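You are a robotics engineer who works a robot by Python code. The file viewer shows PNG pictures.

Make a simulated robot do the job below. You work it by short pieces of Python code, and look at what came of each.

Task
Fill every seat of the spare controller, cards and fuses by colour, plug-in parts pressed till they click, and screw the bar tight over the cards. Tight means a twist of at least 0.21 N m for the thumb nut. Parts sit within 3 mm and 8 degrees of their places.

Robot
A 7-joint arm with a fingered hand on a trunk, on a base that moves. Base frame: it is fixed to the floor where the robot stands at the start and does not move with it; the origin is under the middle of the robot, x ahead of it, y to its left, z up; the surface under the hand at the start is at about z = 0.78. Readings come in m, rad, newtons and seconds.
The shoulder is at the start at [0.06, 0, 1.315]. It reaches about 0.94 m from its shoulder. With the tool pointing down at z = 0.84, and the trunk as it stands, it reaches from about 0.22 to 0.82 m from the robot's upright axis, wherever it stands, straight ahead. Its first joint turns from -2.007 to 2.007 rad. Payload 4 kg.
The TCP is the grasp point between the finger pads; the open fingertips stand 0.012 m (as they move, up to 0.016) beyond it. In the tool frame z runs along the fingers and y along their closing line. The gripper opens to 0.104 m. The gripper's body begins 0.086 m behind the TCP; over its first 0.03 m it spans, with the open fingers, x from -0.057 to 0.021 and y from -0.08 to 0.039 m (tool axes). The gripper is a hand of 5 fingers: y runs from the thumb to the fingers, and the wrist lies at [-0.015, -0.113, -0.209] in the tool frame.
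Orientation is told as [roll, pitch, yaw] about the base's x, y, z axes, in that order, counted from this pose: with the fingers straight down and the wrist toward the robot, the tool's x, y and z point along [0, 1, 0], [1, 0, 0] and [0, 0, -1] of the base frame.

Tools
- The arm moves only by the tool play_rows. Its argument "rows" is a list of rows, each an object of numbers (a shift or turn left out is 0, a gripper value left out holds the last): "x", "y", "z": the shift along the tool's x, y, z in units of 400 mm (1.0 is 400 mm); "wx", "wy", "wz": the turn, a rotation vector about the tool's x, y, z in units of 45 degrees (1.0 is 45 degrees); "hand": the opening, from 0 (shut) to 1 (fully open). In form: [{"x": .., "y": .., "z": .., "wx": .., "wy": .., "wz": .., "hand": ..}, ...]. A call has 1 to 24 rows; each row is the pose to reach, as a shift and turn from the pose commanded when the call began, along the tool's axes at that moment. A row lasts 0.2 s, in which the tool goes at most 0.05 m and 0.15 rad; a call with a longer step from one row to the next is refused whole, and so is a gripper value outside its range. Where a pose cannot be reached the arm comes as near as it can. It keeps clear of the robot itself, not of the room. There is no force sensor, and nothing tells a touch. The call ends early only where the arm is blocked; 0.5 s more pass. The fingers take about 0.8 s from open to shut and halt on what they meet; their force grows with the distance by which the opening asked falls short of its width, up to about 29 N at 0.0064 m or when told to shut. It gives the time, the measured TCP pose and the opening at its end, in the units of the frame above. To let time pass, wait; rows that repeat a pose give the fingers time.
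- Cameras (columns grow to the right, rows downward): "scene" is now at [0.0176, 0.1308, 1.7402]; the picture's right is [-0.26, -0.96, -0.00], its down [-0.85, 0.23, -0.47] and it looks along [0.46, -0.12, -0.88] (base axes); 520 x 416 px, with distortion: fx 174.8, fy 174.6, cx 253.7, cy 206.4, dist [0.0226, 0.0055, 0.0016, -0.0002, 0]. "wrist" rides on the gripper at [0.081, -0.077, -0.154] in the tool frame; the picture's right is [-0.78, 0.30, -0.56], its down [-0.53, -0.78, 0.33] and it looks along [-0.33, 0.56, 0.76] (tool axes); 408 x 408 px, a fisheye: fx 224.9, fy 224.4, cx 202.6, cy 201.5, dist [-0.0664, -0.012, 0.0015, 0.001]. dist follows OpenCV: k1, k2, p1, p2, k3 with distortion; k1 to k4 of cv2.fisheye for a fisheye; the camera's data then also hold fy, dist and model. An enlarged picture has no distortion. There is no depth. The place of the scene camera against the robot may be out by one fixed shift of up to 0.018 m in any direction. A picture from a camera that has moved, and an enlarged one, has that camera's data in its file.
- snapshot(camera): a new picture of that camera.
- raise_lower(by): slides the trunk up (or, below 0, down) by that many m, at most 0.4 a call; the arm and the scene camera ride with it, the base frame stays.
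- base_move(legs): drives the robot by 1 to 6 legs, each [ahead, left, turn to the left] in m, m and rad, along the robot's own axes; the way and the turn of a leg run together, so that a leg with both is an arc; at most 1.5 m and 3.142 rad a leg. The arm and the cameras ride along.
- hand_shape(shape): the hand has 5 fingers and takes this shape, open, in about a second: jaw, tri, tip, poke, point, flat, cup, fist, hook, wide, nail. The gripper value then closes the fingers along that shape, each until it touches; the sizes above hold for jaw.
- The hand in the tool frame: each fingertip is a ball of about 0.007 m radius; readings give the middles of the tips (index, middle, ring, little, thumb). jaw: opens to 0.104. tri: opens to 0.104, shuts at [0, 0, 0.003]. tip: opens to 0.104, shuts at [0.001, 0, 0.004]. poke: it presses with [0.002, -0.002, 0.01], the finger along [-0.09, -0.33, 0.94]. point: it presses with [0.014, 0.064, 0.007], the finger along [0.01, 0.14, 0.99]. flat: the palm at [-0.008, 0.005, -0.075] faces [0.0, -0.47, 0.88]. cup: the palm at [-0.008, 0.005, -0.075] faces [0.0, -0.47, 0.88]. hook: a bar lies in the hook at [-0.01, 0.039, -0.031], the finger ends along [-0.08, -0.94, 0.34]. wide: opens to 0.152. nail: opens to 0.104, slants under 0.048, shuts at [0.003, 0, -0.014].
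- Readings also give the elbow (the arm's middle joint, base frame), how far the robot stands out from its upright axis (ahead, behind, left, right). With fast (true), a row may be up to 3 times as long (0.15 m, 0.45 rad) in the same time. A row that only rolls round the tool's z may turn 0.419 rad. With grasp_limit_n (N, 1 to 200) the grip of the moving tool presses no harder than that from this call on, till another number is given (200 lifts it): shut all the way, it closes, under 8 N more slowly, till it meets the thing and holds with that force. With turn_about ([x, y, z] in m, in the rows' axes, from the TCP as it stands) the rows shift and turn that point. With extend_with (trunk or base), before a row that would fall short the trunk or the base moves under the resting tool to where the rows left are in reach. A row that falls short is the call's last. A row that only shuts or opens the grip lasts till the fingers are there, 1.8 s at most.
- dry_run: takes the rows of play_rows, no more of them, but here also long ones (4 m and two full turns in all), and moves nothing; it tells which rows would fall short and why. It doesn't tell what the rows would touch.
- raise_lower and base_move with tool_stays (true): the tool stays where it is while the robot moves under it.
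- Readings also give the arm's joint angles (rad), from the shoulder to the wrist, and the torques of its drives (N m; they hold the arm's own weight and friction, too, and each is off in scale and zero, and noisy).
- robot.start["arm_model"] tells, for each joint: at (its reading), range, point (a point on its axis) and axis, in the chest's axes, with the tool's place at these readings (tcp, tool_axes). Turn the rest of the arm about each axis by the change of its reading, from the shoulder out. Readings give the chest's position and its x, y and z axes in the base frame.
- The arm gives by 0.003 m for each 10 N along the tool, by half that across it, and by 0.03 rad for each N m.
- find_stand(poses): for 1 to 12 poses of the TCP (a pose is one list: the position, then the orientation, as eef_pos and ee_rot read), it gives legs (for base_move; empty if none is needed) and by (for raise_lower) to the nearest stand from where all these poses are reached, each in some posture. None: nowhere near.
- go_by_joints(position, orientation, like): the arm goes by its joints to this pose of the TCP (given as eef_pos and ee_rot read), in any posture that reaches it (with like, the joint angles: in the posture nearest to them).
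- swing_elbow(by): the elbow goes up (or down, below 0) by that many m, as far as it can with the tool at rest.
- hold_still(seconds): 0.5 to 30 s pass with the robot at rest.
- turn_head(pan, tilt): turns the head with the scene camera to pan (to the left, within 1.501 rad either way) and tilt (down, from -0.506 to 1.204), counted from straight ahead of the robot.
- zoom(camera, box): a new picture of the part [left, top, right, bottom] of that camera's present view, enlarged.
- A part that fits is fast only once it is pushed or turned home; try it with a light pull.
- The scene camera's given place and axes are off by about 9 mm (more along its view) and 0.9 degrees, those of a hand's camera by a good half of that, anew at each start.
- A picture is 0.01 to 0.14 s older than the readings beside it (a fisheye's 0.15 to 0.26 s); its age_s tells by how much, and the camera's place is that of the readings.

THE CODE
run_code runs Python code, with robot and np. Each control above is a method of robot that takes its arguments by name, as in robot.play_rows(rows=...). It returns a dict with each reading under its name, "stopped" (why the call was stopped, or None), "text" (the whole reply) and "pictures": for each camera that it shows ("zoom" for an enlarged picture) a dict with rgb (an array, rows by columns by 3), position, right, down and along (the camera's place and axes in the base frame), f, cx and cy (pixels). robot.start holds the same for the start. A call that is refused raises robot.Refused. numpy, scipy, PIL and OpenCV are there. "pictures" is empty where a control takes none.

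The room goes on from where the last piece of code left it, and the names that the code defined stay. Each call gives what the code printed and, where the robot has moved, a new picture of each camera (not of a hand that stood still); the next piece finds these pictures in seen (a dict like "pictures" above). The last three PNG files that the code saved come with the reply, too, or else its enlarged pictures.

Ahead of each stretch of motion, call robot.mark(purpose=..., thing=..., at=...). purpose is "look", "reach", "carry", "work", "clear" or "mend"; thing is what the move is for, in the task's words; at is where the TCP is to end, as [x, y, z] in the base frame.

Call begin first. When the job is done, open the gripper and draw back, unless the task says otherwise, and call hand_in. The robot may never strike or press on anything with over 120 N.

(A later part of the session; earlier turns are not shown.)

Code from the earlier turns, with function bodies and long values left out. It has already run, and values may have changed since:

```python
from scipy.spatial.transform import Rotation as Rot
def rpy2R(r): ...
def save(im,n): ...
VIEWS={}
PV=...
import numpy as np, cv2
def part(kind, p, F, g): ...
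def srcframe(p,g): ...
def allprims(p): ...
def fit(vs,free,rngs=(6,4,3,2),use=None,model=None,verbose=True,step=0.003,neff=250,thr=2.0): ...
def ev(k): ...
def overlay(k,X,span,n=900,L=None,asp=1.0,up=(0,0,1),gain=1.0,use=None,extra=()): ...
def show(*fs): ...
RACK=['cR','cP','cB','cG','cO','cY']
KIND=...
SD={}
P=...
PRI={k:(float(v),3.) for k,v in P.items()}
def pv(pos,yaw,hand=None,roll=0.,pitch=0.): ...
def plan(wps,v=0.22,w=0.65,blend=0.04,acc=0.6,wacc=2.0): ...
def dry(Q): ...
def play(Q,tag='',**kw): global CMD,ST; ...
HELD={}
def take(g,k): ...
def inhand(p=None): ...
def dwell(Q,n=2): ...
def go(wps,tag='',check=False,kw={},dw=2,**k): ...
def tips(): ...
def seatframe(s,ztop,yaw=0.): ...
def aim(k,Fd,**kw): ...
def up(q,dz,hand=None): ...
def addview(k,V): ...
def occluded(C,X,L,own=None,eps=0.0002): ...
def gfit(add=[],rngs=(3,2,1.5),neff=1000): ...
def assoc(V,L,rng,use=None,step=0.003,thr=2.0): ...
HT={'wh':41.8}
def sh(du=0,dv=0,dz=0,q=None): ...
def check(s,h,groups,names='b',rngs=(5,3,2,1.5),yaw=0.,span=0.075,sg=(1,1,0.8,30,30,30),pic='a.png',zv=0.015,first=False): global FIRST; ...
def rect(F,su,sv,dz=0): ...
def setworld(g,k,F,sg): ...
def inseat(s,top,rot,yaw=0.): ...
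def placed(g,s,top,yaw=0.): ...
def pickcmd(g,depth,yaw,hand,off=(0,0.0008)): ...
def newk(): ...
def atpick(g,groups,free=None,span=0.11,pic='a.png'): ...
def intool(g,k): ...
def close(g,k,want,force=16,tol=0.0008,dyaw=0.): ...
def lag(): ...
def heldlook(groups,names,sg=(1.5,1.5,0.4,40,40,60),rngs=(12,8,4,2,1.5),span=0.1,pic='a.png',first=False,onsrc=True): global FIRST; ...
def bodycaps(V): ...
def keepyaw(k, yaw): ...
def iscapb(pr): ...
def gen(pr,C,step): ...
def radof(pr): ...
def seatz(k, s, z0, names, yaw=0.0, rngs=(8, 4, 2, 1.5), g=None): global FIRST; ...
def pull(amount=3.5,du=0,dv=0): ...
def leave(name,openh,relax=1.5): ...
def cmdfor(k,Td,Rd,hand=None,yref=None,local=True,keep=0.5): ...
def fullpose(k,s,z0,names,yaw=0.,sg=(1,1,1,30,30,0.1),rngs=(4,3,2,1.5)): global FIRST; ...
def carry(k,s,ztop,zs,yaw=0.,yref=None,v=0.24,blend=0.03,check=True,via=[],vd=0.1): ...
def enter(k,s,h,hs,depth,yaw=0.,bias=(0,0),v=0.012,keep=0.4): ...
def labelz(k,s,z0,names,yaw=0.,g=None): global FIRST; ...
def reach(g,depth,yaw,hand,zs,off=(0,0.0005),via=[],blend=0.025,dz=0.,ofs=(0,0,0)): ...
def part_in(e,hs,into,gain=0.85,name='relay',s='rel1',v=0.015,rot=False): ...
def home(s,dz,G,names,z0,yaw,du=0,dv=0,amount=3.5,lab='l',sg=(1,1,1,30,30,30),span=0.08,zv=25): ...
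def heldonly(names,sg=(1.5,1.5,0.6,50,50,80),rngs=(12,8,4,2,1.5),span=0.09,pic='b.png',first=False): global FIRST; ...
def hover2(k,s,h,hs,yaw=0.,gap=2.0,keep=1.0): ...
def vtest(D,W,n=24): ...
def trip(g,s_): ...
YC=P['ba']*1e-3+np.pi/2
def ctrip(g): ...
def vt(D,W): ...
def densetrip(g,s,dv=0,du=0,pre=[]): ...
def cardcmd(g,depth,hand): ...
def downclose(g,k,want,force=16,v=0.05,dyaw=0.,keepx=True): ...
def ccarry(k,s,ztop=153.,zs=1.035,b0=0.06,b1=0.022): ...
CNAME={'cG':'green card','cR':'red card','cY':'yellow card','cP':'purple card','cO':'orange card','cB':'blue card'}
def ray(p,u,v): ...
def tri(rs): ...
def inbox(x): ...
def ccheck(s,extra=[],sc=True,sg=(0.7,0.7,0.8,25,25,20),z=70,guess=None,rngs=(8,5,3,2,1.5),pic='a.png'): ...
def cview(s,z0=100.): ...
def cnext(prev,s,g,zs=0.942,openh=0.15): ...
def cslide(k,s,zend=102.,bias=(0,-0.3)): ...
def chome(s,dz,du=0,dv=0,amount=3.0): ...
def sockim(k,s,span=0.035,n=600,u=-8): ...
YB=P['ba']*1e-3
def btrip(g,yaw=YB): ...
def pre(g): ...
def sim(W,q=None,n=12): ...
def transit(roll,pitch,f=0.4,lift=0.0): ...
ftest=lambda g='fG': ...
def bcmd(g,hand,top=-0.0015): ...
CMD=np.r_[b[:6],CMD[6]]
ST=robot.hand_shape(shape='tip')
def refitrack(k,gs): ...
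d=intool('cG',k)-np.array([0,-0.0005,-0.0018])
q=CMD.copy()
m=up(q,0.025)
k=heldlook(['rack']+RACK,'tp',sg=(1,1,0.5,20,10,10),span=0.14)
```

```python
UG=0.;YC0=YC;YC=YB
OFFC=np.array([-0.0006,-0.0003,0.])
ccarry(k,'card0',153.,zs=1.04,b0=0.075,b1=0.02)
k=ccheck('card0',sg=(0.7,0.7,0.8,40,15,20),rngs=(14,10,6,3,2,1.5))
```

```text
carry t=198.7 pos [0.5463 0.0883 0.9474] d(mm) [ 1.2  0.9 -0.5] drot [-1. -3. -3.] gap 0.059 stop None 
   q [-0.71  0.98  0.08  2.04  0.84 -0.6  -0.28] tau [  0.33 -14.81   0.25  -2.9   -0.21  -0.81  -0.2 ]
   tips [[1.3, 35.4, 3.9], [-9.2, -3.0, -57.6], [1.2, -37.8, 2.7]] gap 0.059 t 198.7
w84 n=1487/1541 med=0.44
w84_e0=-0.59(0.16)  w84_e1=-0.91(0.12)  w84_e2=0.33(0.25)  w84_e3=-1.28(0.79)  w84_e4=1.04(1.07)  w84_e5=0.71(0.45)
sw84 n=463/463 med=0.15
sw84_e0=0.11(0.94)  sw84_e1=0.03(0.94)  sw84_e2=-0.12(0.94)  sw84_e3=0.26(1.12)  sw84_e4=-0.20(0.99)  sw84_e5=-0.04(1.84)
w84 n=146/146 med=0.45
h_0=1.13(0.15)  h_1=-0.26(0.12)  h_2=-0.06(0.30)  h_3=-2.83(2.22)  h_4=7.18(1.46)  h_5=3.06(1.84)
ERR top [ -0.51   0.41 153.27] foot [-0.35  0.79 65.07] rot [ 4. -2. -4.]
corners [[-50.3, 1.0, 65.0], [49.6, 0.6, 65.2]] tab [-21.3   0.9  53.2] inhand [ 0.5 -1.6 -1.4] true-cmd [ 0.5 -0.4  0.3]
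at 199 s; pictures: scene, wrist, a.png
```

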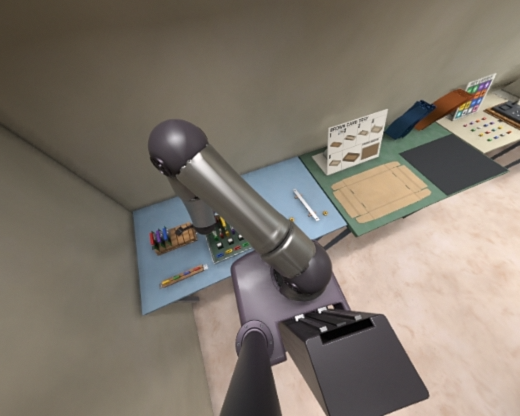

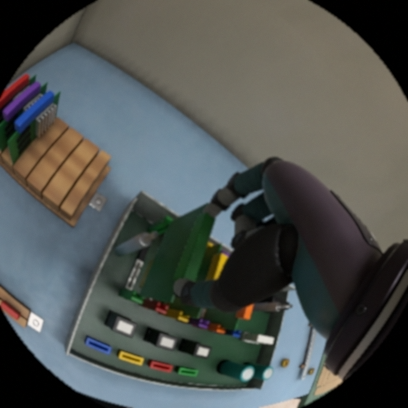

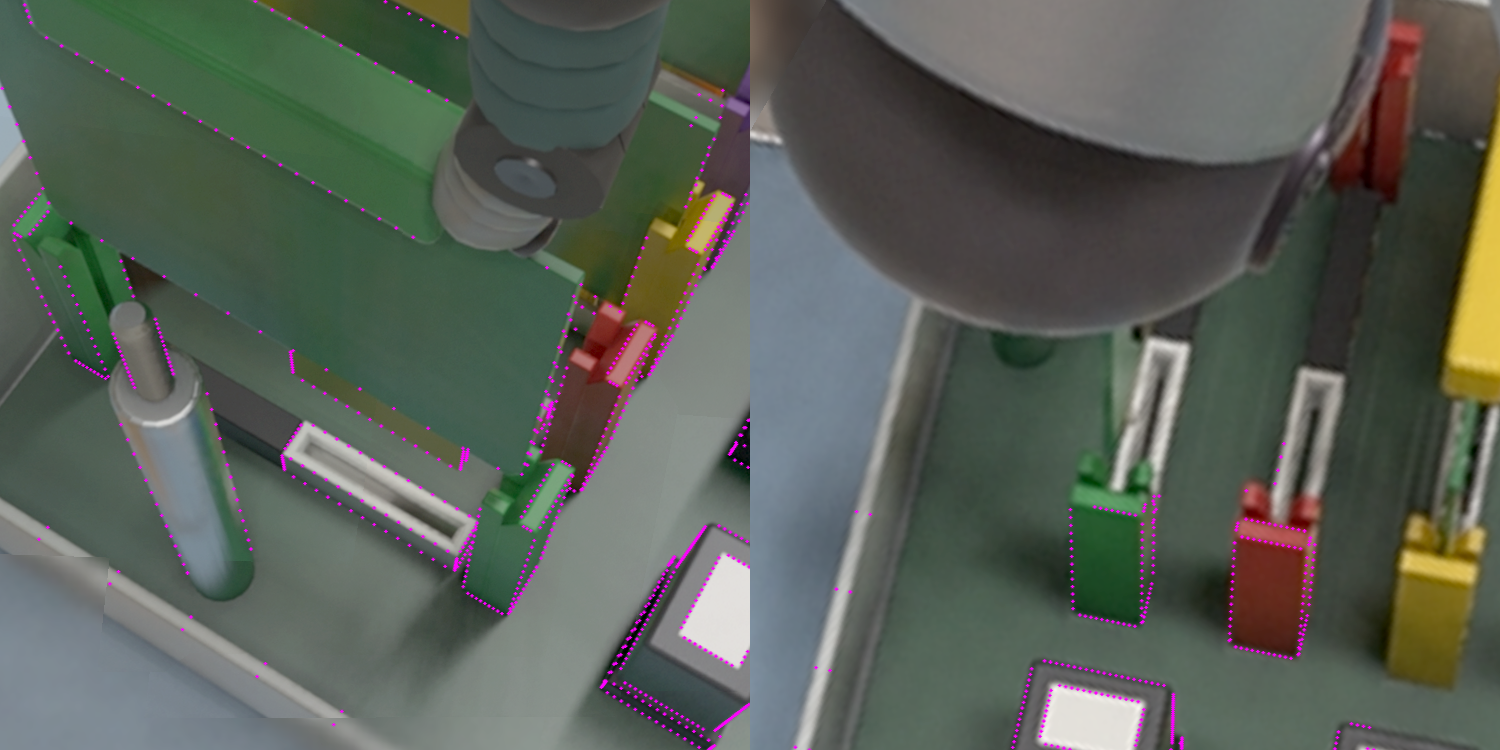

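```python
l0=0.3
def cslide(k,s,zend=103.,bias=(0,0)):
    robot.mark(purpose='work',thing=CNAME[HELD['g']],at=list(seatframe(s,100)[0]))
    qa=aim(k,seatframe(s,150.));A=lambda z,f=0:sh(bias[0]*f,bias[1]*f,z-150.,q=qa)
    go([qa,A(139),A(114,1),A(zend,1)],'slide',v=[0.025,0.035,0.07,0.022],blend=0.0015,w=0.15,dw=0);print('lag',round(lag()-l0,1),'cmd z',CMD[2]);tips()
cslide(k,'card0',103,bias=(0,-0.3))
if lag()-l0<6.5: k=chome('card0',15.0,-0.3,-0.3)
```

```text
slide t=200.6 pos [0.547  0.0874 0.901 ] d(mm) [1.3 1.1 3.3] drot [1. 0. 0.] gap 0.0581 stop None 
   q [-0.69  1.13  0.09  1.96  0.76 -0.66 -0.22] tau [  0.66 -11.8    0.22  -1.06  -0.2   -0.24  -0.23]
lag 3.0 cmd z 0.8977413326054456
   tips [[0.3, 34.0, 4.6], [-9.2, -3.0, -57.6], [-0.2, -38.5, 4.1]] gap 0.0581 t 200.6
press t=202.3 pos [0.5469 0.0878 0.8926] d(mm) [1.5 1.8 9.9] drot [ 5. -2. -2.] gap 0.0572 stop None 
   q [-0.68  1.16  0.09  1.93  0.75 -0.67 -0.21] tau [ 0.15 -6.47  0.53  1.19  0.04  1.47 -0.43]
lag 9.6
   tips [[0.4, 33.6, 4.5], [-9.2, -3.0, -57.6], [-0.2, -38.5, 4.1]] gap 0.0572 t 202.3
w85 n=1394/1461 med=0.45
w85_e0=0.27(0.09)  w85_e1=-0.40(0.08)  w85_e2=-0.38(0.20)  w85_e3=-0.15(0.70)  w85_e4=0.92(0.99)  w85_e5=-0.50(0.41)
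w85 n=83/83 med=0.60
h_0=0.15(0.17)  h_1=0.00(0.15)  h_2=-0.73(0.35)  h_3=6.40(5.22)  h_4=0.99(2.31)  h_5=-8.39(3.00)
ERR top [  0.05   0.15 100.74] foot [-0.54  0.22 12.55] rot [1. 7. 8.]
w85 n=78/79 med=1.04
w85 z if centred 100.93
inhand [-0.3 -2.9 -4.9] true-cmd [1.9 1.6 9.4]
pull t=203.4 pos [0.5467 0.0863 0.8962] d(mm) [ 1.3  0.  -0.6] drot [1. 0. 3.] gap 0.058 stop None 
   q [-0.68  1.14  0.09  1.95  0.75 -0.67 -0.21] tau [  0.68 -15.75  -0.23  -0.22  -0.04  -1.04  -0.22]
lag -0.9
   tips [[0.6, 33.9, 3.6], [-9.2, -3.0, -57.6], [1.0, -38.3, 3.8]] gap 0.058 t 203.4
w86 n=1230/1287 med=0.42
w86_e0=0.27(0.10)  w86_e1=0.26(0.09)  w86_e2=-1.07(0.19)  w86_e3=1.06(0.88)  w86_e4=0.30(0.99)  w86_e5=0.22(0.43)
w86 n=82/82 med=0.57
h_0=0.26(0.19)  h_1=-0.16(0.16)  h_2=-0.99(0.38)  h_3=9.99(5.41)  h_4=0.21(2.34)  h_5=-8.84(3.09)
ERR top [ -0.12   0.27 101.01] foot [-1.03  0.28 12.81] rot [ 0. 10.  8.]
w86 n=78/80 med=1.10
w86 z if centred 100.98
inhand [ 0.9 -2.4 -2.4] true-cmd [ 1.5  0.3 -2. ]
at 203 s; pictures: scene, wrist, a.png
```

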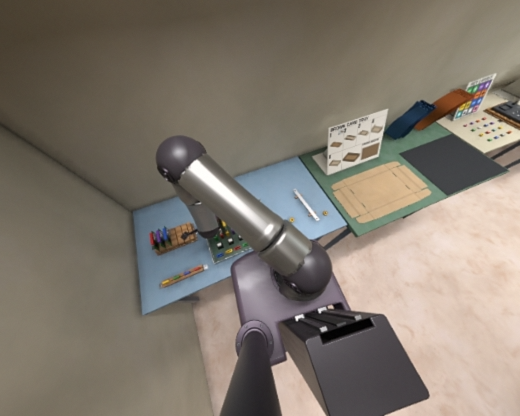

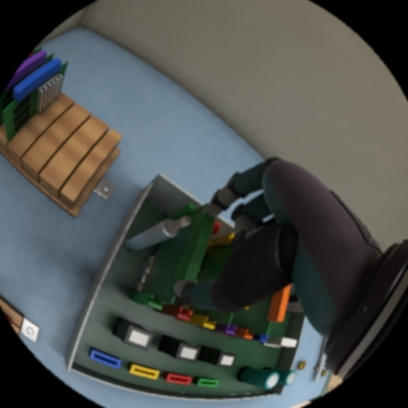

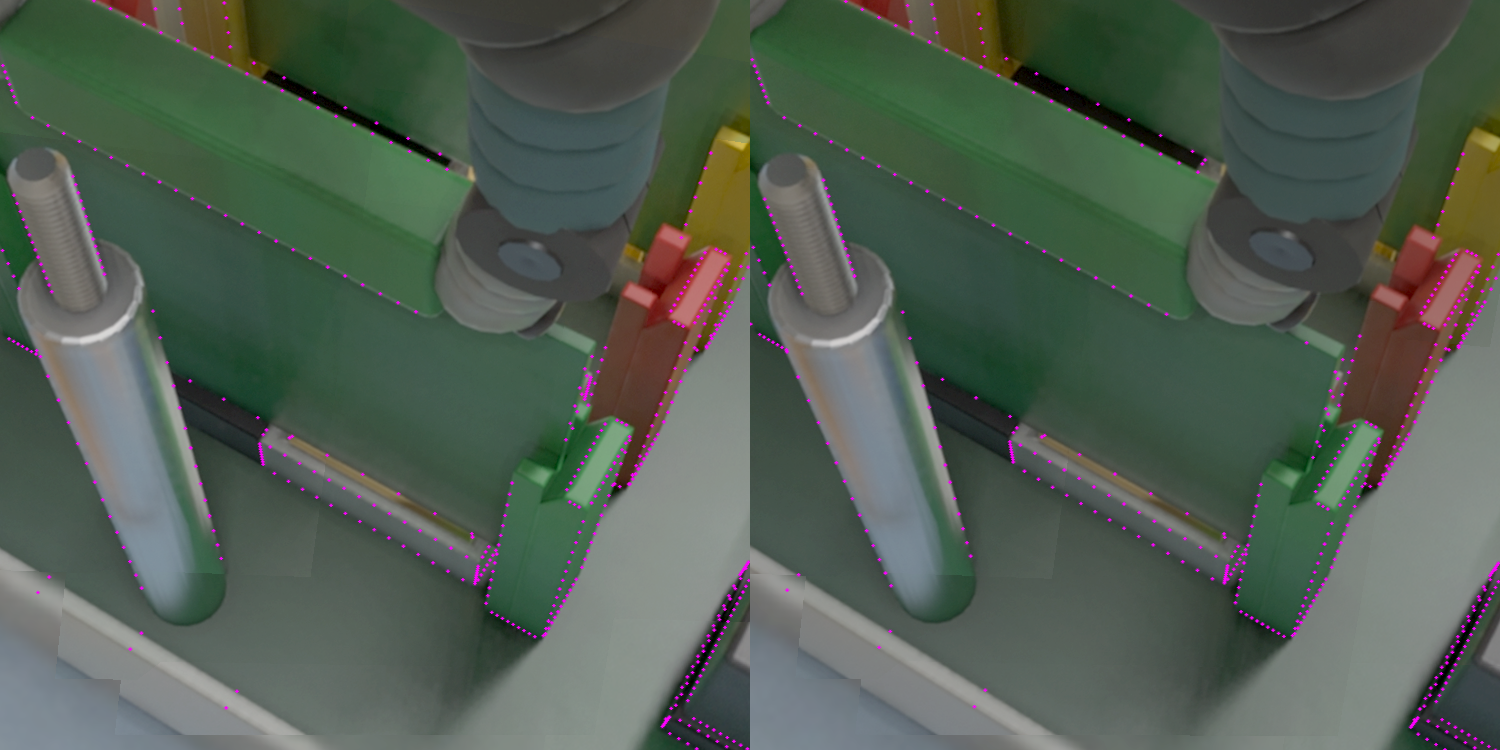

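```python
def placedfit(g,s,vs,sg=(0.5,0.5,2,8,8,8),names='tpk',rngs=(4,3,2,1.5),z0=None,yaw=0.):
    fr=['pf%d'%i for i in range(6)];z0=HT[KIND[g]] if z0 is None else z0
    for f,s_ in zip(fr,sg): P[f]=0.;PRI[f]=(0.,s_)
    S=[q for q in allprims(P) if q.g!=g+'@'];old={j:(VIEWS[j].get('extra',[]),set(VIEWS[j]['placed'])) for j in vs}
    for j in vs:
        VIEWS[j]['placed'].add(g)
        if g not in old[j][1]: VIEWS[j]['extra']=[]
    def m(p): return part(KIND[g],p,inseat(s,[p['pf0'],p['pf1'],z0+p['pf2']],[p['pf3'],p['pf4'],p['pf5']],yaw),g+'@')+S
    try: fit(vs,fr,rngs=rngs,model=m,use=lambda pr:pr.g==g+'@' and pr.n[len(g)+1:] in names,step=0.0015,neff=150,verbose=False)
    finally:
        for j in vs: VIEWS[j]['extra'],VIEWS[j]['placed']=old[j]
    print(g,vs,'u %.2f v %.2f z %.2f(%.2f) rot %.0f %.0f %.0f'%(P['pf0'],P['pf1'],z0+P['pf2'],SD['pf2'],P['pf3'],P['pf4'],P['pf5']),' z at tab %.2f'%(z0+P['pf2']+0.021*P['pf4']))
placedfit('cY','card2',['w74']);placedfit('cY','card2',['w77','w78','w79','w80']);placedfit('cY','card2',['w84','w85','w86']);placedfit('cY','card2',['w74','w77','w78','w79','w80','w84','w85','w86'])
placedfit('cO','card4',['w80']);placedfit('cO','card4',['w84','w85','w86']);placedfit('cO','card4',['w80','w84','w85','w86'])
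placedfit('cG','card0',['w85']);placedfit('cG','card0',['w86'])
save(np.hstack([sockim('w85','card0',0.06,700,-20),sockim('w86','card0',0.06,700,-20)]),'a.png')
```

```text
cY ['w74'] u -0.10 v -0.09 z 100.35(0.65) rot 2 2 -6  z at tab 100.39
cY ['w77', 'w78', 'w79', 'w80'] u -0.01 v -0.49 z 101.64(0.24) rot 4 1 -3  z at tab 101.67
cY ['w84', 'w85', 'w86'] u -0.22 v -0.21 z 101.71(0.31) rot 8 -3 -3  z at tab 101.64
cY ['w74', 'w77', 'w78', 'w79', 'w80', 'w84', 'w85', 'w86'] u -0.00 v -0.39 z 101.47(0.08) rot 3 1 -4  z at tab 101.49
cO ['w80'] u -0.58 v 0.42 z 100.83(0.62) rot -7 1 -4  z at tab 100.85
cO ['w84', 'w85', 'w86'] u -0.55 v -0.07 z 100.53(0.42) rot 0 -2 -1  z at tab 100.49
cO ['w80', 'w84', 'w85', 'w86'] u -0.65 v 0.36 z 100.94(0.16) rot -6 -3 -6  z at tab 100.87
cG ['w85'] u -0.01 v 0.21 z 100.90(0.35) rot 1 7 8  z at tab 101.05
cG ['w86'] u -0.14 v 0.29 z 101.07(0.37) rot 0 10 8  z at tab 101.27
at 203 s; pictures: a.png
```

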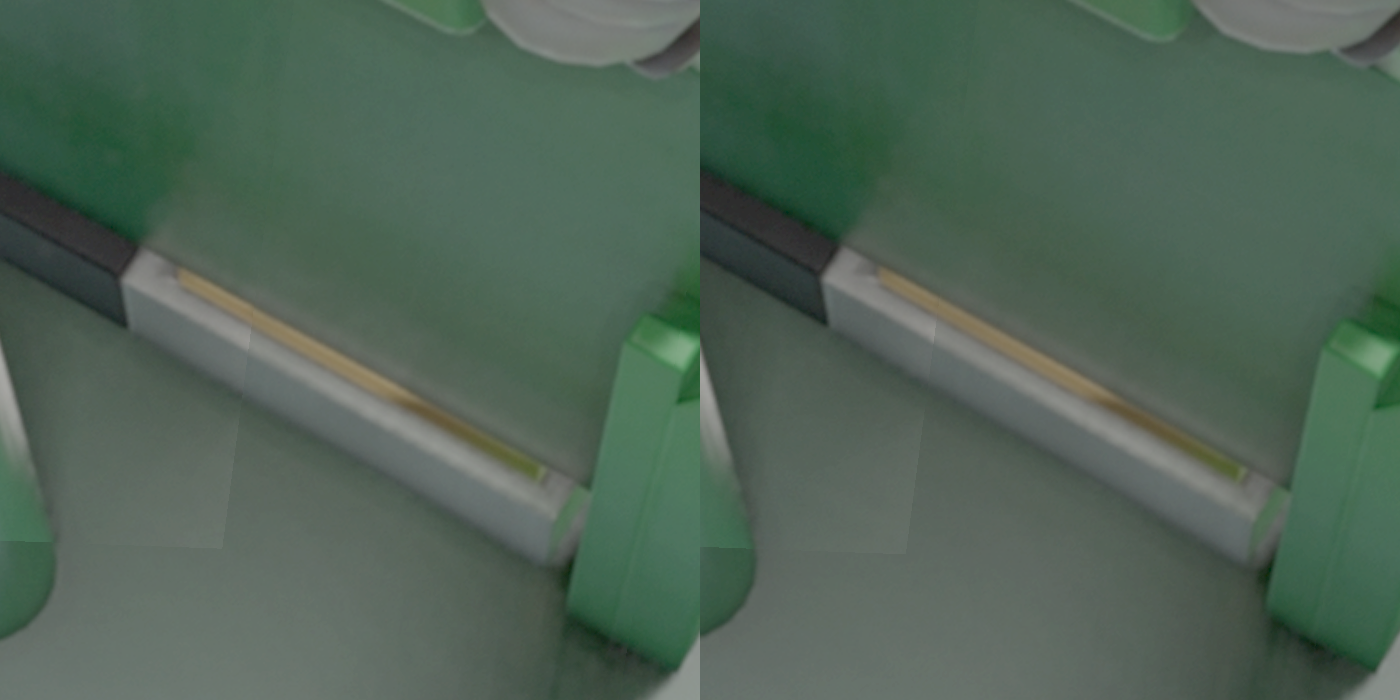

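```python
q=CMD.copy();q[2]=0.8778;q=sh(-0.5,-0.5,0,q=q)
go([q],'press',v=0.025,dw=3);print('lag',round(lag()-l0,1));tips()
k1,z1,im1=cview('card0',101.);placedfit('cG','card0',[k1])
save(np.hstack([sockim('w85','card0',0.06,700,-20),sockim(k1,'card0',0.06,700,-20)]),'b.png');save(im1,'a.png')
```

```text
press t=204.9 pos [0.546  0.0878 0.8928] d(mm) [ 1.   2.1 15. ] drot [6. 1. 1.] gap 0.057 stop None 
   q [-0.68  1.16  0.09  1.93  0.75 -0.67 -0.21] tau [ 0.29 -2.36  0.53  3.8   0.23  2.41 -0.55]
lag 14.7
   tips [[0.2, 34.5, 3.6], [-9.2, -3.0, -57.6], [0.2, -39.4, 2.8]] gap 0.057 t 204.9
w87 n=1373/1428 med=0.47
w87_e0=0.64(0.10)  w87_e1=-0.31(0.09)  w87_e2=-1.08(0.20)  w87_e3=0.01(0.70)  w87_e4=-0.27(0.99)  w87_e5=-1.73(0.42)
w87 n=87/87 med=0.71
h_0=0.21(0.16)  h_1=-0.16(0.14)  h_2=-0.03(0.31)  h_3=3.92(5.18)  h_4=0.81(2.28)  h_5=-5.95(2.83)
ERR top [ -0.13   0.19 101.03] foot [-0.49  0.26 12.83] rot [1. 4. 6.]
w87 n=83/84 med=0.99
w87 z if centred 100.97
inhand [-0.2 -2.9 -5.5] true-cmd [ 2.2  1.7 14. ]
cG ['w87'] u 0.02 v 0.06 z 100.48(0.30) rot 0 7 8  z at tab 100.64
at 205 s; pictures: scene, wrist, b.png, a.png
```

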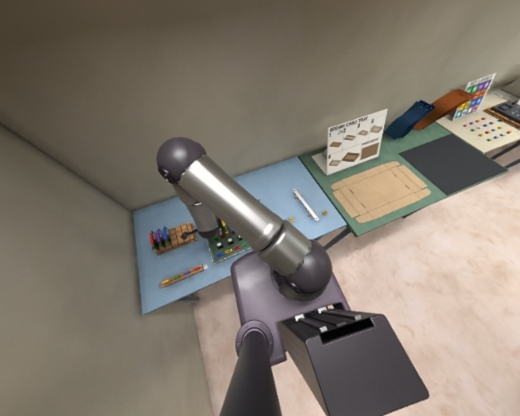

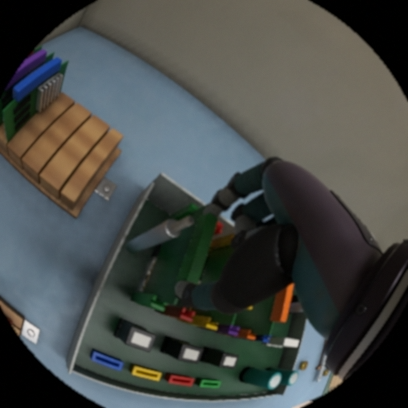

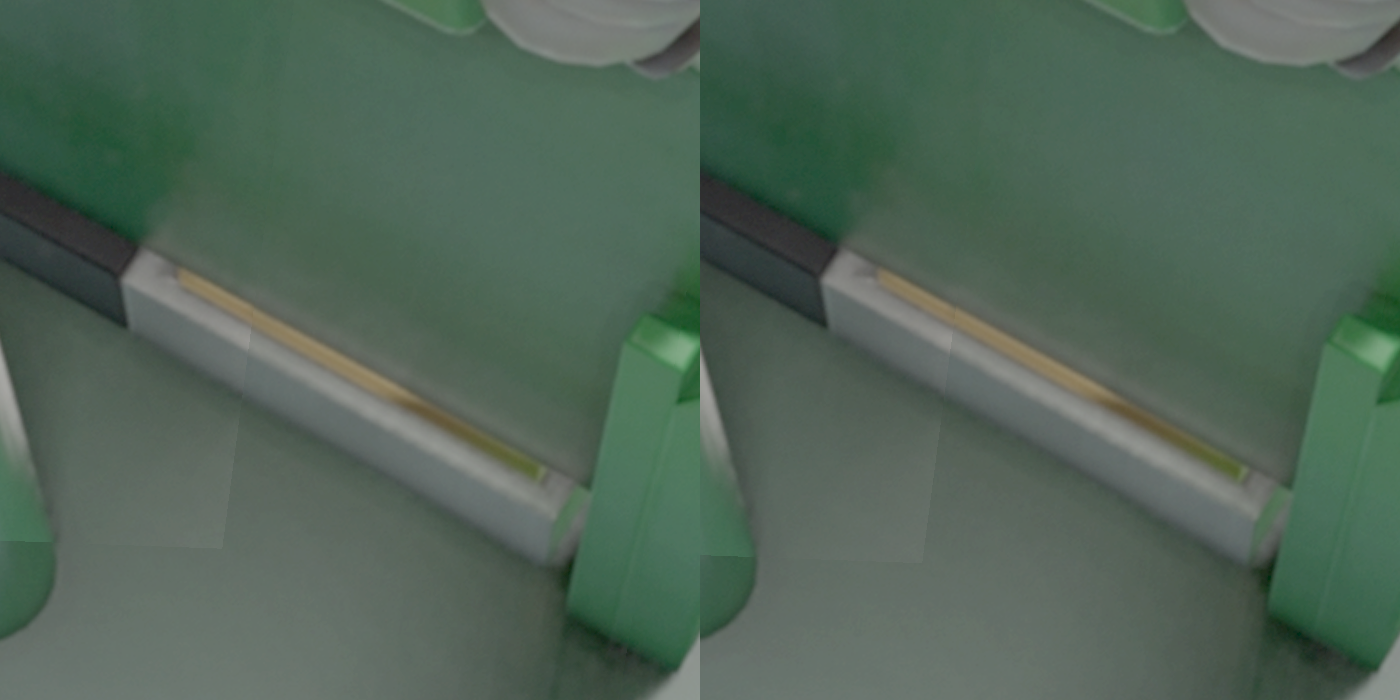

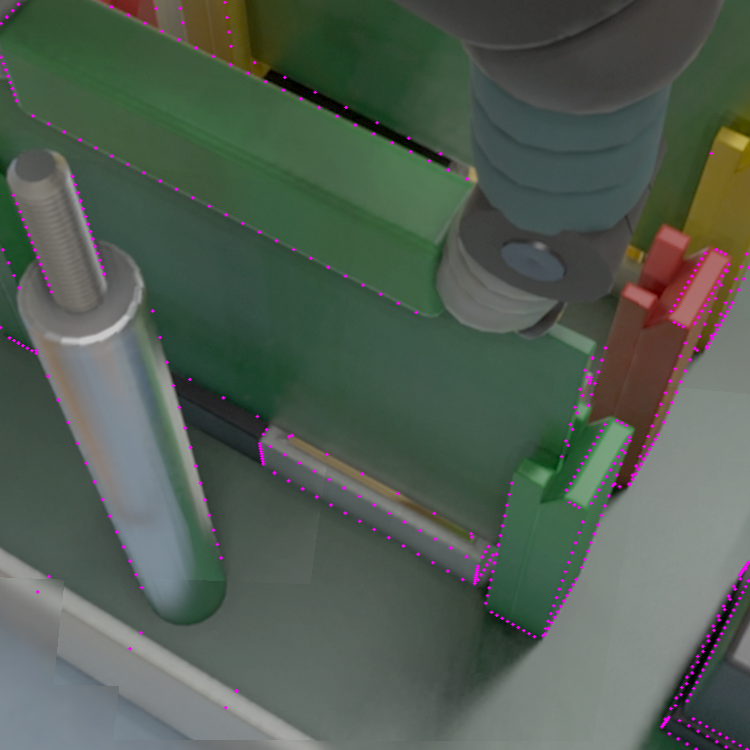

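```python
HT['card']=101.
OFFR=np.array([-0.0011,-0.0011,0.0003])
def bcmd(g,hand,top=-0.0015):
    F=srcframe(P,g);return pv(F[0]+[0,0,top]+rpy2R([0,0,YB])@[0,0.0010,0]+OFFR,YB,hand)
def bnext(prev,s,g,zs=0.94,relax=-0.002,openh=0.76):
    placed(prev,s,101.)
    robot.mark(purpose='clear',thing=CNAME[prev],at=list(CMD[:3]+[0,0,0.05]))
    if relax>0.005: pre=[up(CMD,relax*0.4),up(CMD,relax*0.8,0.5)]
    else: pre=[up(CMD,relax,0.6)]
    q=up(CMD,relax,openh);play(pre+[q],'open')
    q=bcmd(g,0.78);robot.mark(purpose='reach',thing=CNAME[g],at=list(q[:3]))
    a=CMD.copy();a[2]=zs;b=q.copy();b[2]=zs-0.003
    Q=plan([a,b,q],v=[0.14,0.24,0.09],w=0.72,blend=[0.024,0.024]);t=dry(Q)
    if not t.startswith('every'): print(t);raise RuntimeError
    play(dwell(Q),'to '+g);tips()
    return atpick(g,['rack']+RACK,span=0.14)
k=bnext('cG','card0','cB',relax=0.0165)
```

```text
open t=206.1 pos [0.5433 0.0849 0.894 ] d(mm) [-1.7 -0.8 -0.3] drot [1. 1. 2.] gap 0.0783 stop None 
   q [-0.69  1.15  0.09  1.96  0.75 -0.67 -0.21] tau [  0.01 -15.13   0.48  -1.72  -0.1   -0.83  -0.2 ]
to cB t=208.7 pos [0.5673 0.3162 0.8889] d(mm) [ 1.1  0.2 -2.6] drot [-1.  2.  2.] gap 0.0813 stop None 
   q [-0.96  1.32  0.15  1.26  1.67 -0.61 -1.01] tau [  0.22 -19.48   0.38  -6.32  -0.51  -0.35  -0.18]
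   tips [[-0.7, 48.4, 4.9], [-8.9, -3.7, -46.4], [-0.8, -48.6, 2.5]] gap 0.0813 t 208.7
w88 n=491/556 med=0.45
w88_e0=-0.80(0.06)  w88_e1=0.38(0.04)  w88_e2=1.49(0.11)  w88_e3=-0.61(0.57)  w88_e4=0.79(0.97)  w88_e5=-1.35(0.34)
w88 part top in tool [ 0.5 -0.1 -1.7] yaw err 0.003 true-cmd [ 0.3  0.5 -0.5]
at 209 s; pictures: scene, wrist, a.png
```

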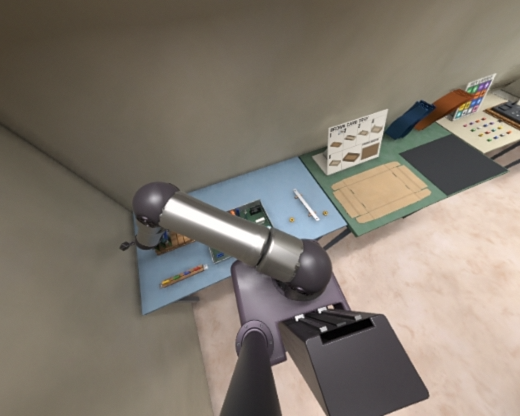

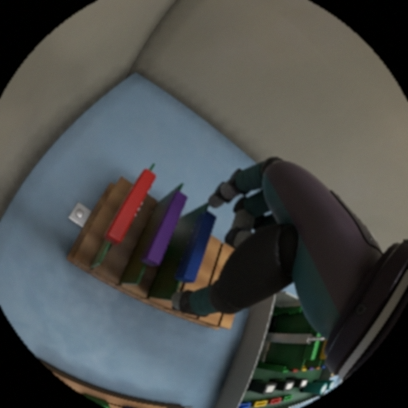

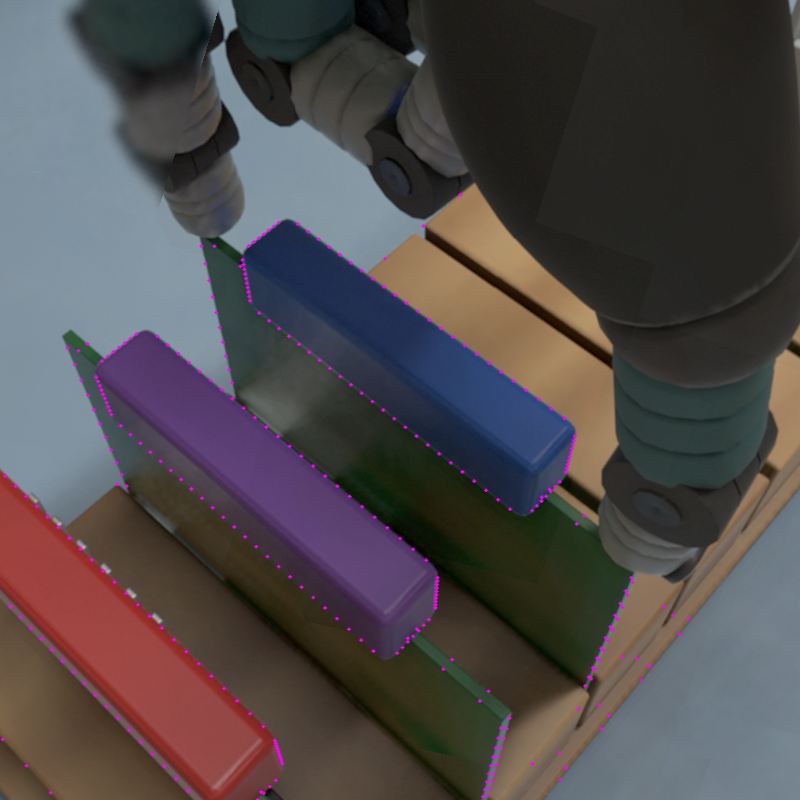

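```python
p=PV['last'][1];T,Rt=VIEWS[k]['T']
for nm,(u,v),x in [('mid DIP pin',(395,178),-0.002),('mid PIP pin',(255,78),-0.002),('idx DIP',(200,150),0.0),('thumb IP pin',(655,510),0.009)]:
    c,d=ray(p,u,v);c=(c-T)@Rt;d=d@Rt;print(nm,np.round((c+d*(x-c[0])/d[0])*1e3,1))
close('cB',k,(0.0,-0.8,-1.6),force=16,tol=0.0008)
k=heldlook(['rack']+RACK,'tp',sg=(1,1,0.5,20,10,10),span=0.14)
print(np.round(np.array(ST['fingertips'])*1e3,1))
```

```text
mid DIP pin [ -2.    3.  -33.1]
mid PIP pin [ -2.   30.7 -34.4]
idx DIP [  0.   45.7 -11.1]
thumb IP pin [  9.  -51.6 -20.4]
shift [0. 0. 0.]
grip t=210.6 pos [0.5673 0.3159 0.8887] d(mm) [ 1.1 -0.1 -2.8] drot [-1.  2.  2.] gap 0.0563 stop None 
   q [-0.96  1.32  0.15  1.26  1.66 -0.6  -1.01] tau [  0.14 -19.8    0.7   -6.88  -0.47  -0.44  -0.21]
   tips [[-0.2, 34.7, 4.2], [-9.1, -3.8, -56.4], [-1.1, -36.8, 2.8]] gap 0.0563 t 210.6
w89 n=374/416 med=0.47
w89_e0=-0.32(0.07)  w89_e1=0.17(0.04)  w89_e2=0.84(0.13)  w89_e3=0.59(0.53)  w89_e4=-0.63(0.91)  w89_e5=-1.30(0.32)
w89 n=92/92 med=0.34
h_0=-0.02(0.15)  h_1=-0.46(0.14)  h_2=-0.15(0.30)  h_3=-1.91(4.36)  h_4=-1.39(5.18)  h_5=7.28(2.69)
w89 inhand [ 1.1 -1.  -2.7]
[[ -0.2  34.7   4.2]
 [ -9.1  -3.8 -56.4]
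 [-25.5  -7.1 -63.2]
 [-36.   -6.9 -67.6]
 [ -1.1 -36.8   2.8]]
at 211 s; pictures: scene, wrist, a.png
```

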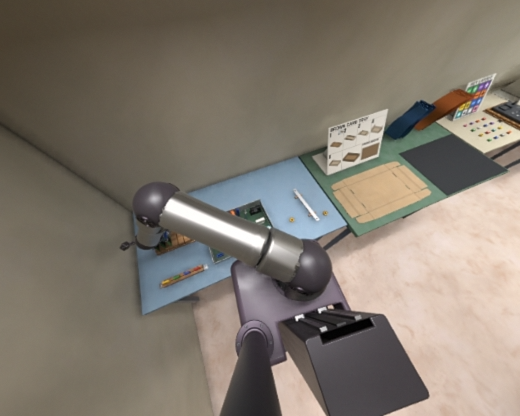

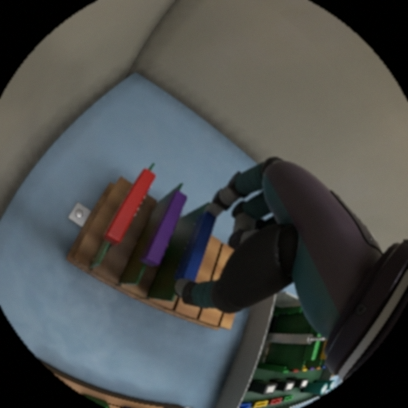

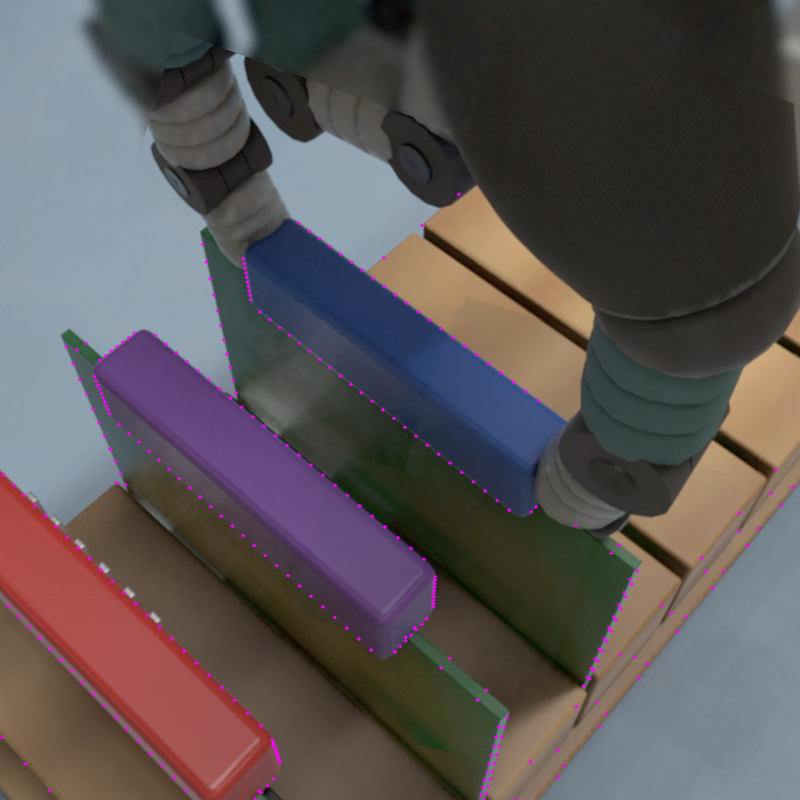

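```python
OFFC=np.array([-0.0008,-0.0003,0.])
ccarry(k,'card5',153.,zs=1.036,b0=0.085,b1=0.03)
k=ccheck('card5',sc=False,sg=(0.7,0.7,0.8,40,15,20),rngs=(14,10,6,3,2,1.5))
```

```text
carry t=214.5 pos [ 0.5651 -0.0733  0.9478] d(mm) [ 0.5 -0.1  1.3] drot [-2.  3.  3.] gap 0.0556 stop None 
   q [-0.07  0.99  0.19  2.22  0.23 -0.73 -0.25] tau [  0.34 -13.37   1.57  -1.09  -0.22  -0.87  -0.17]
   tips [[-0.2, 34.7, 4.2], [-8.5, -3.7, -58.8], [-1.1, -36.8, 2.8]] gap 0.0556 t 214.5
w90 n=1514/1760 med=0.52
w90_e0=-0.16(0.14)  w90_e1=-0.32(0.11)  w90_e2=0.57(0.18)  w90_e3=0.13(0.81)  w90_e4=0.55(0.99)  w90_e5=-1.53(0.45)
w90 n=146/146 med=0.37
h_0=-0.70(0.14)  h_1=0.30(0.13)  h_2=-0.20(0.29)  h_3=0.86(1.93)  h_4=-9.39(1.22)  h_5=-17.07(1.72)
ERR top [ -0.54  -1.13 155.28] foot [-1.   -2.19 67.09] rot [-12.   5.  19.]
corners [[-51.0, -3.1, 67.4], [49.0, -1.2, 66.8]] tab [-22.1  -2.7  55.4] inhand [ 0.4 -0.7 -2.9] true-cmd [ 0.  -0.3  2.1]
at 215 s; pictures: scene, wrist, a.png
```

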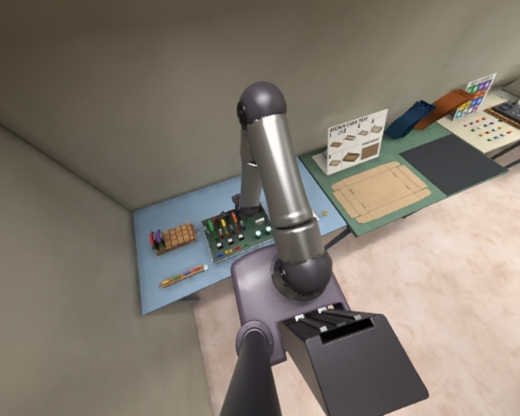

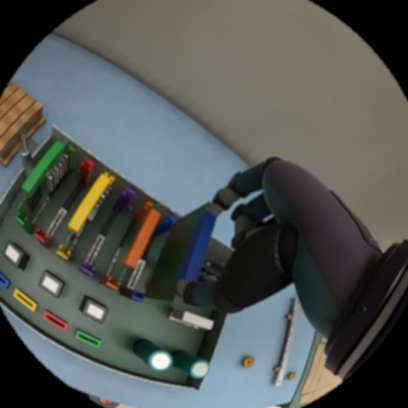

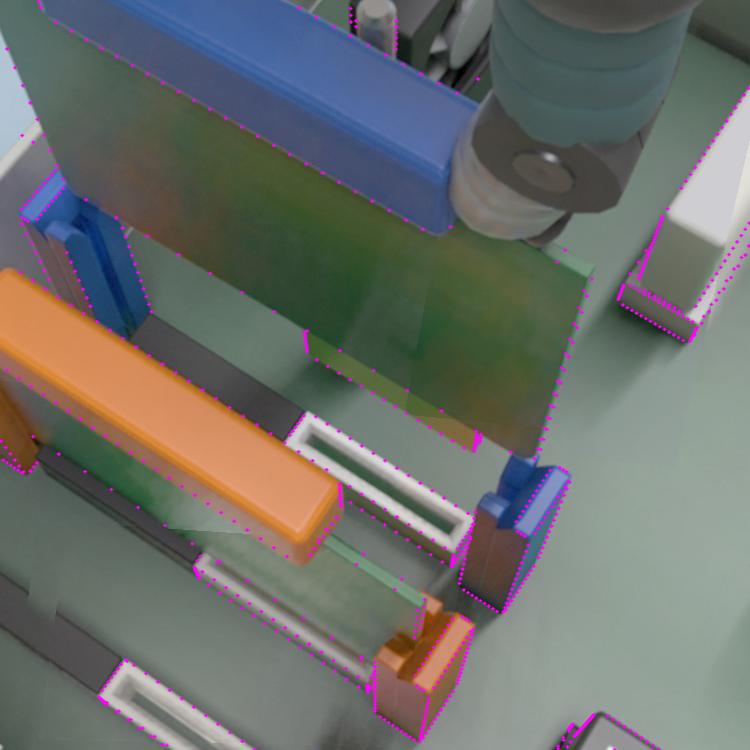

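```python
def chome(s,dz,du=0,dv=0,amount=3.5):
    go([sh(du,dv,-dz*0.4),sh(du,dv,-dz)],'press',v=0.02,dw=3,blend=0.001);print('lag',round(lag()-l0,1));tips()
    k1,z1,im1=cview(s,101.)
    pull(amount,0.5,0.3);tips()
    k2,z2,im2=cview(s,101.);save(np.hstack([im1,im2]),'a.png');return k2
cslide(k,'card5',104,bias=(0,0))
if lag()-l0<6.5: k=chome('card5',15.5,-0.5,-0.3)
```

```text
slide t=216.3 pos [ 0.5649 -0.0721  0.899 ] d(mm) [0.1 0.2 2.7] drot [2. 4. 3.] gap 0.0564 stop None 
   q [-0.06  1.16  0.18  2.13  0.19 -0.81 -0.22] tau [  0.04 -11.39   0.72  -0.91  -0.14  -0.23  -0.2 ]
lag 2.4 cmd z 0.8962696878131866
   tips [[-0.2, 34.7, 4.2], [-8.5, -3.7, -58.8], [-1.1, -36.8, 2.8]] gap 0.0564 t 216.3
press t=217.8 pos [ 0.5657 -0.0719  0.893 ] d(mm) [ 1.4  0.8 12.2] drot [4. 2. 3.] gap 0.0564 stop None 
   q [-0.06  1.19  0.18  2.12  0.18 -0.82 -0.22] tau [ 0.24 -5.56 -1.23  1.38  0.3   1.67 -0.43]
lag 11.9
   tips [[-0.5, 35.0, 3.1], [-8.5, -3.7, -58.8], [-1.1, -37.9, 2.6]] gap 0.0564 t 217.8
w91 n=1424/1606 med=0.51
w91_e0=0.20(0.08)  w91_e1=0.13(0.06)  w91_e2=-0.84(0.14)  w91_e3=-0.25(0.73)  w91_e4=-0.18(0.91)  w91_e5=0.86(0.41)
w91 n=76/76 med=0.43
h_0=0.41(0.17)  h_1=-0.00(0.13)  h_2=0.47(0.33)  h_3=4.68(5.67)  h_4=10.49(2.66)  h_5=3.34(3.45)
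ERR top [  0.04   0.33 100.54] foot [-0.37  1.25 12.35] rot [11.  5. -3.]
w91 n=75/76 med=0.84
w91 z if centred 99.84
inhand [ 0.5 -1.4 -4.8] true-cmd [ 1.5  0.8 11.2]
pull t=218.9 pos [ 0.5652 -0.0715  0.8958] d(mm) [ 0.4  0.8 -1.9] drot [1. 6. 3.] gap 0.0565 stop None 
   q [-0.06  1.17  0.18  2.13  0.18 -0.82 -0.22] tau [  0.06 -17.11   2.89  -0.05  -0.48  -1.7   -0.07]
lag -2.2
   tips [[0.4, 35.2, 3.5], [-8.5, -3.7, -58.8], [0.5, -36.8, 2.9]] gap 0.0565 t 218.9
w92 n=1456/1639 med=0.49
w92_e0=0.02(0.09)  w92_e1=-0.40(0.06)  w92_e2=-0.99(0.14)  w92_e3=0.17(0.72)  w92_e4=0.08(0.91)  w92_e5=0.47(0.42)
w92 n=75/75 med=0.31
h_0=0.38(0.17)  h_1=-0.01(0.14)  h_2=0.32(0.35)  h_3=3.85(5.74)  h_4=10.03(2.65)  h_5=2.40(3.51)
ERR top [  0.02   0.32 100.69] foot [-0.32  1.21 12.49] rot [10.  4. -2.]
w92 n=74/75 med=0.75
w92 z if centred 99.97
inhand [ 0.7 -0.9 -2. ] true-cmd [ 0.5  0.2 -2.8]
at 219 s; pictures: scene, wrist, a.png
```

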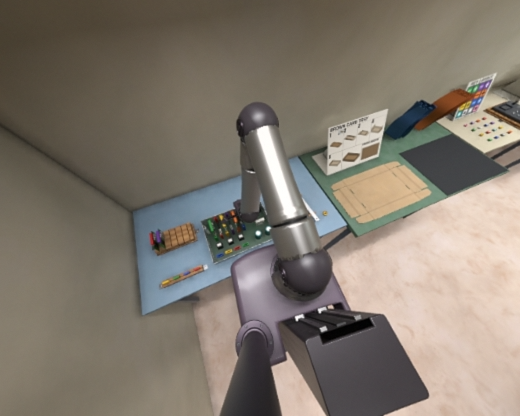

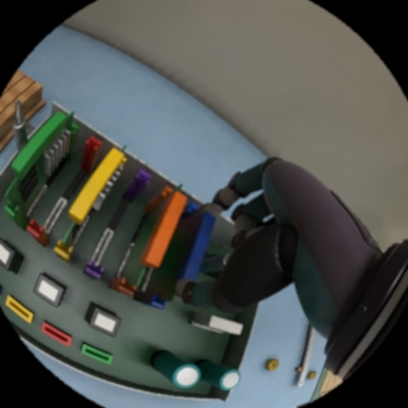

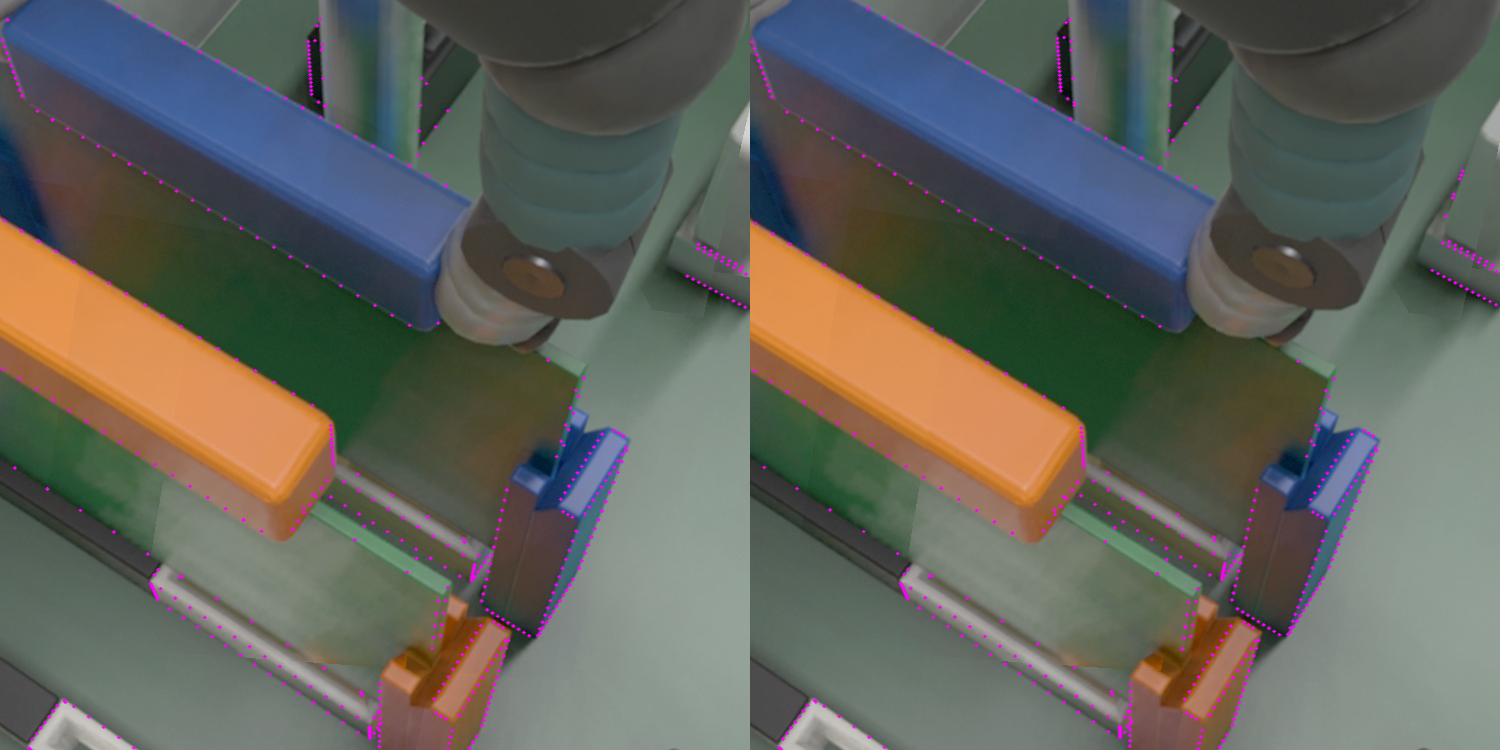

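```python
k=bnext('cB','card5','cP',zs=0.94,relax=-0.002)
placedfit('cY','card2',['w90','w91','w92']);placedfit('cY','card2',['w77','w78','w79','w80','w84','w85','w86','w90','w91','w92'],names='t')
placedfit('cO','card4',['w90','w91','w92']);placedfit('cO','card4',['w80','w84','w85','w86','w90','w91','w92'],names='t')
placedfit('cG','card0',['w90','w91','w92']);placedfit('cG','card0',['w86','w87','w90','w91','w92'],names='t')
```

```text
open t=220.3 pos [ 0.5655 -0.0733  0.8973] d(mm) [ 0.7 -1.   1.6] drot [2. 2. 3.] gap 0.0816 stop None 
   q [-0.06  1.17  0.18  2.13  0.18 -0.82 -0.22] tau [  0.   -13.92   1.62  -0.38  -0.19  -0.76  -0.19]
to cP t=223.4 pos [0.5621 0.3472 0.8913] d(mm) [-0.1 -0.5 -0.2] drot [-1.  2.  1.] gap 0.0838 stop None 
   q [-0.88  1.39  0.36  1.14  1.59 -0.76 -1.1 ] tau [  0.24 -19.74   2.26  -6.54  -0.6   -0.29  -0.17]
   tips [[-0.1, 48.0, 3.6], [-8.7, -2.6, -47.3], [-0.4, -47.7, 3.1]] gap 0.0838 t 223.4
w93 n=404/432 med=0.50
w93_e0=-0.26(0.07)  w93_e1=0.18(0.05)  w93_e2=1.26(0.13)  w93_e3=-0.97(0.50)  w93_e4=0.08(1.00)  w93_e5=-1.66(0.45)
w93 part top in tool [1.3 0.2 0.2] yaw err 0.001 true-cmd [ 0.1 -0.4  1.4]
cY ['w90', 'w91', 'w92'] u -0.10 v -0.46 z 102.09(0.28) rot 6 10 -2  z at tab 102.30
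cY ['w77', 'w78', 'w79', 'w80', 'w84', 'w85', 'w86', 'w90', 'w91', 'w92'] u 0.05 v -0.33 z 101.45(0.08) rot 21 -1 -1  z at tab 101.42
cO ['w90', 'w91', 'w92'] u -0.82 v 0.46 z 101.48(0.17) rot -5 -8 1  z at tab 101.31
cO ['w80', 'w84', 'w85', 'w86', 'w90', 'w91', 'w92'] u -0.76 v 0.27 z 101.20(0.10) rot 12 -10 2  z at tab 100.99
cG ['w90', 'w91', 'w92'] u -0.24 v -0.39 z 101.09(0.19) rot 1 -1 9  z at tab 101.08
cG ['w86', 'w87', 'w90', 'w91', 'w92'] u -0.07 v -0.09 z 100.53(0.05) rot 1 -0 11  z at tab 100.53
at 223 s; pictures: scene, wrist, a.png
```

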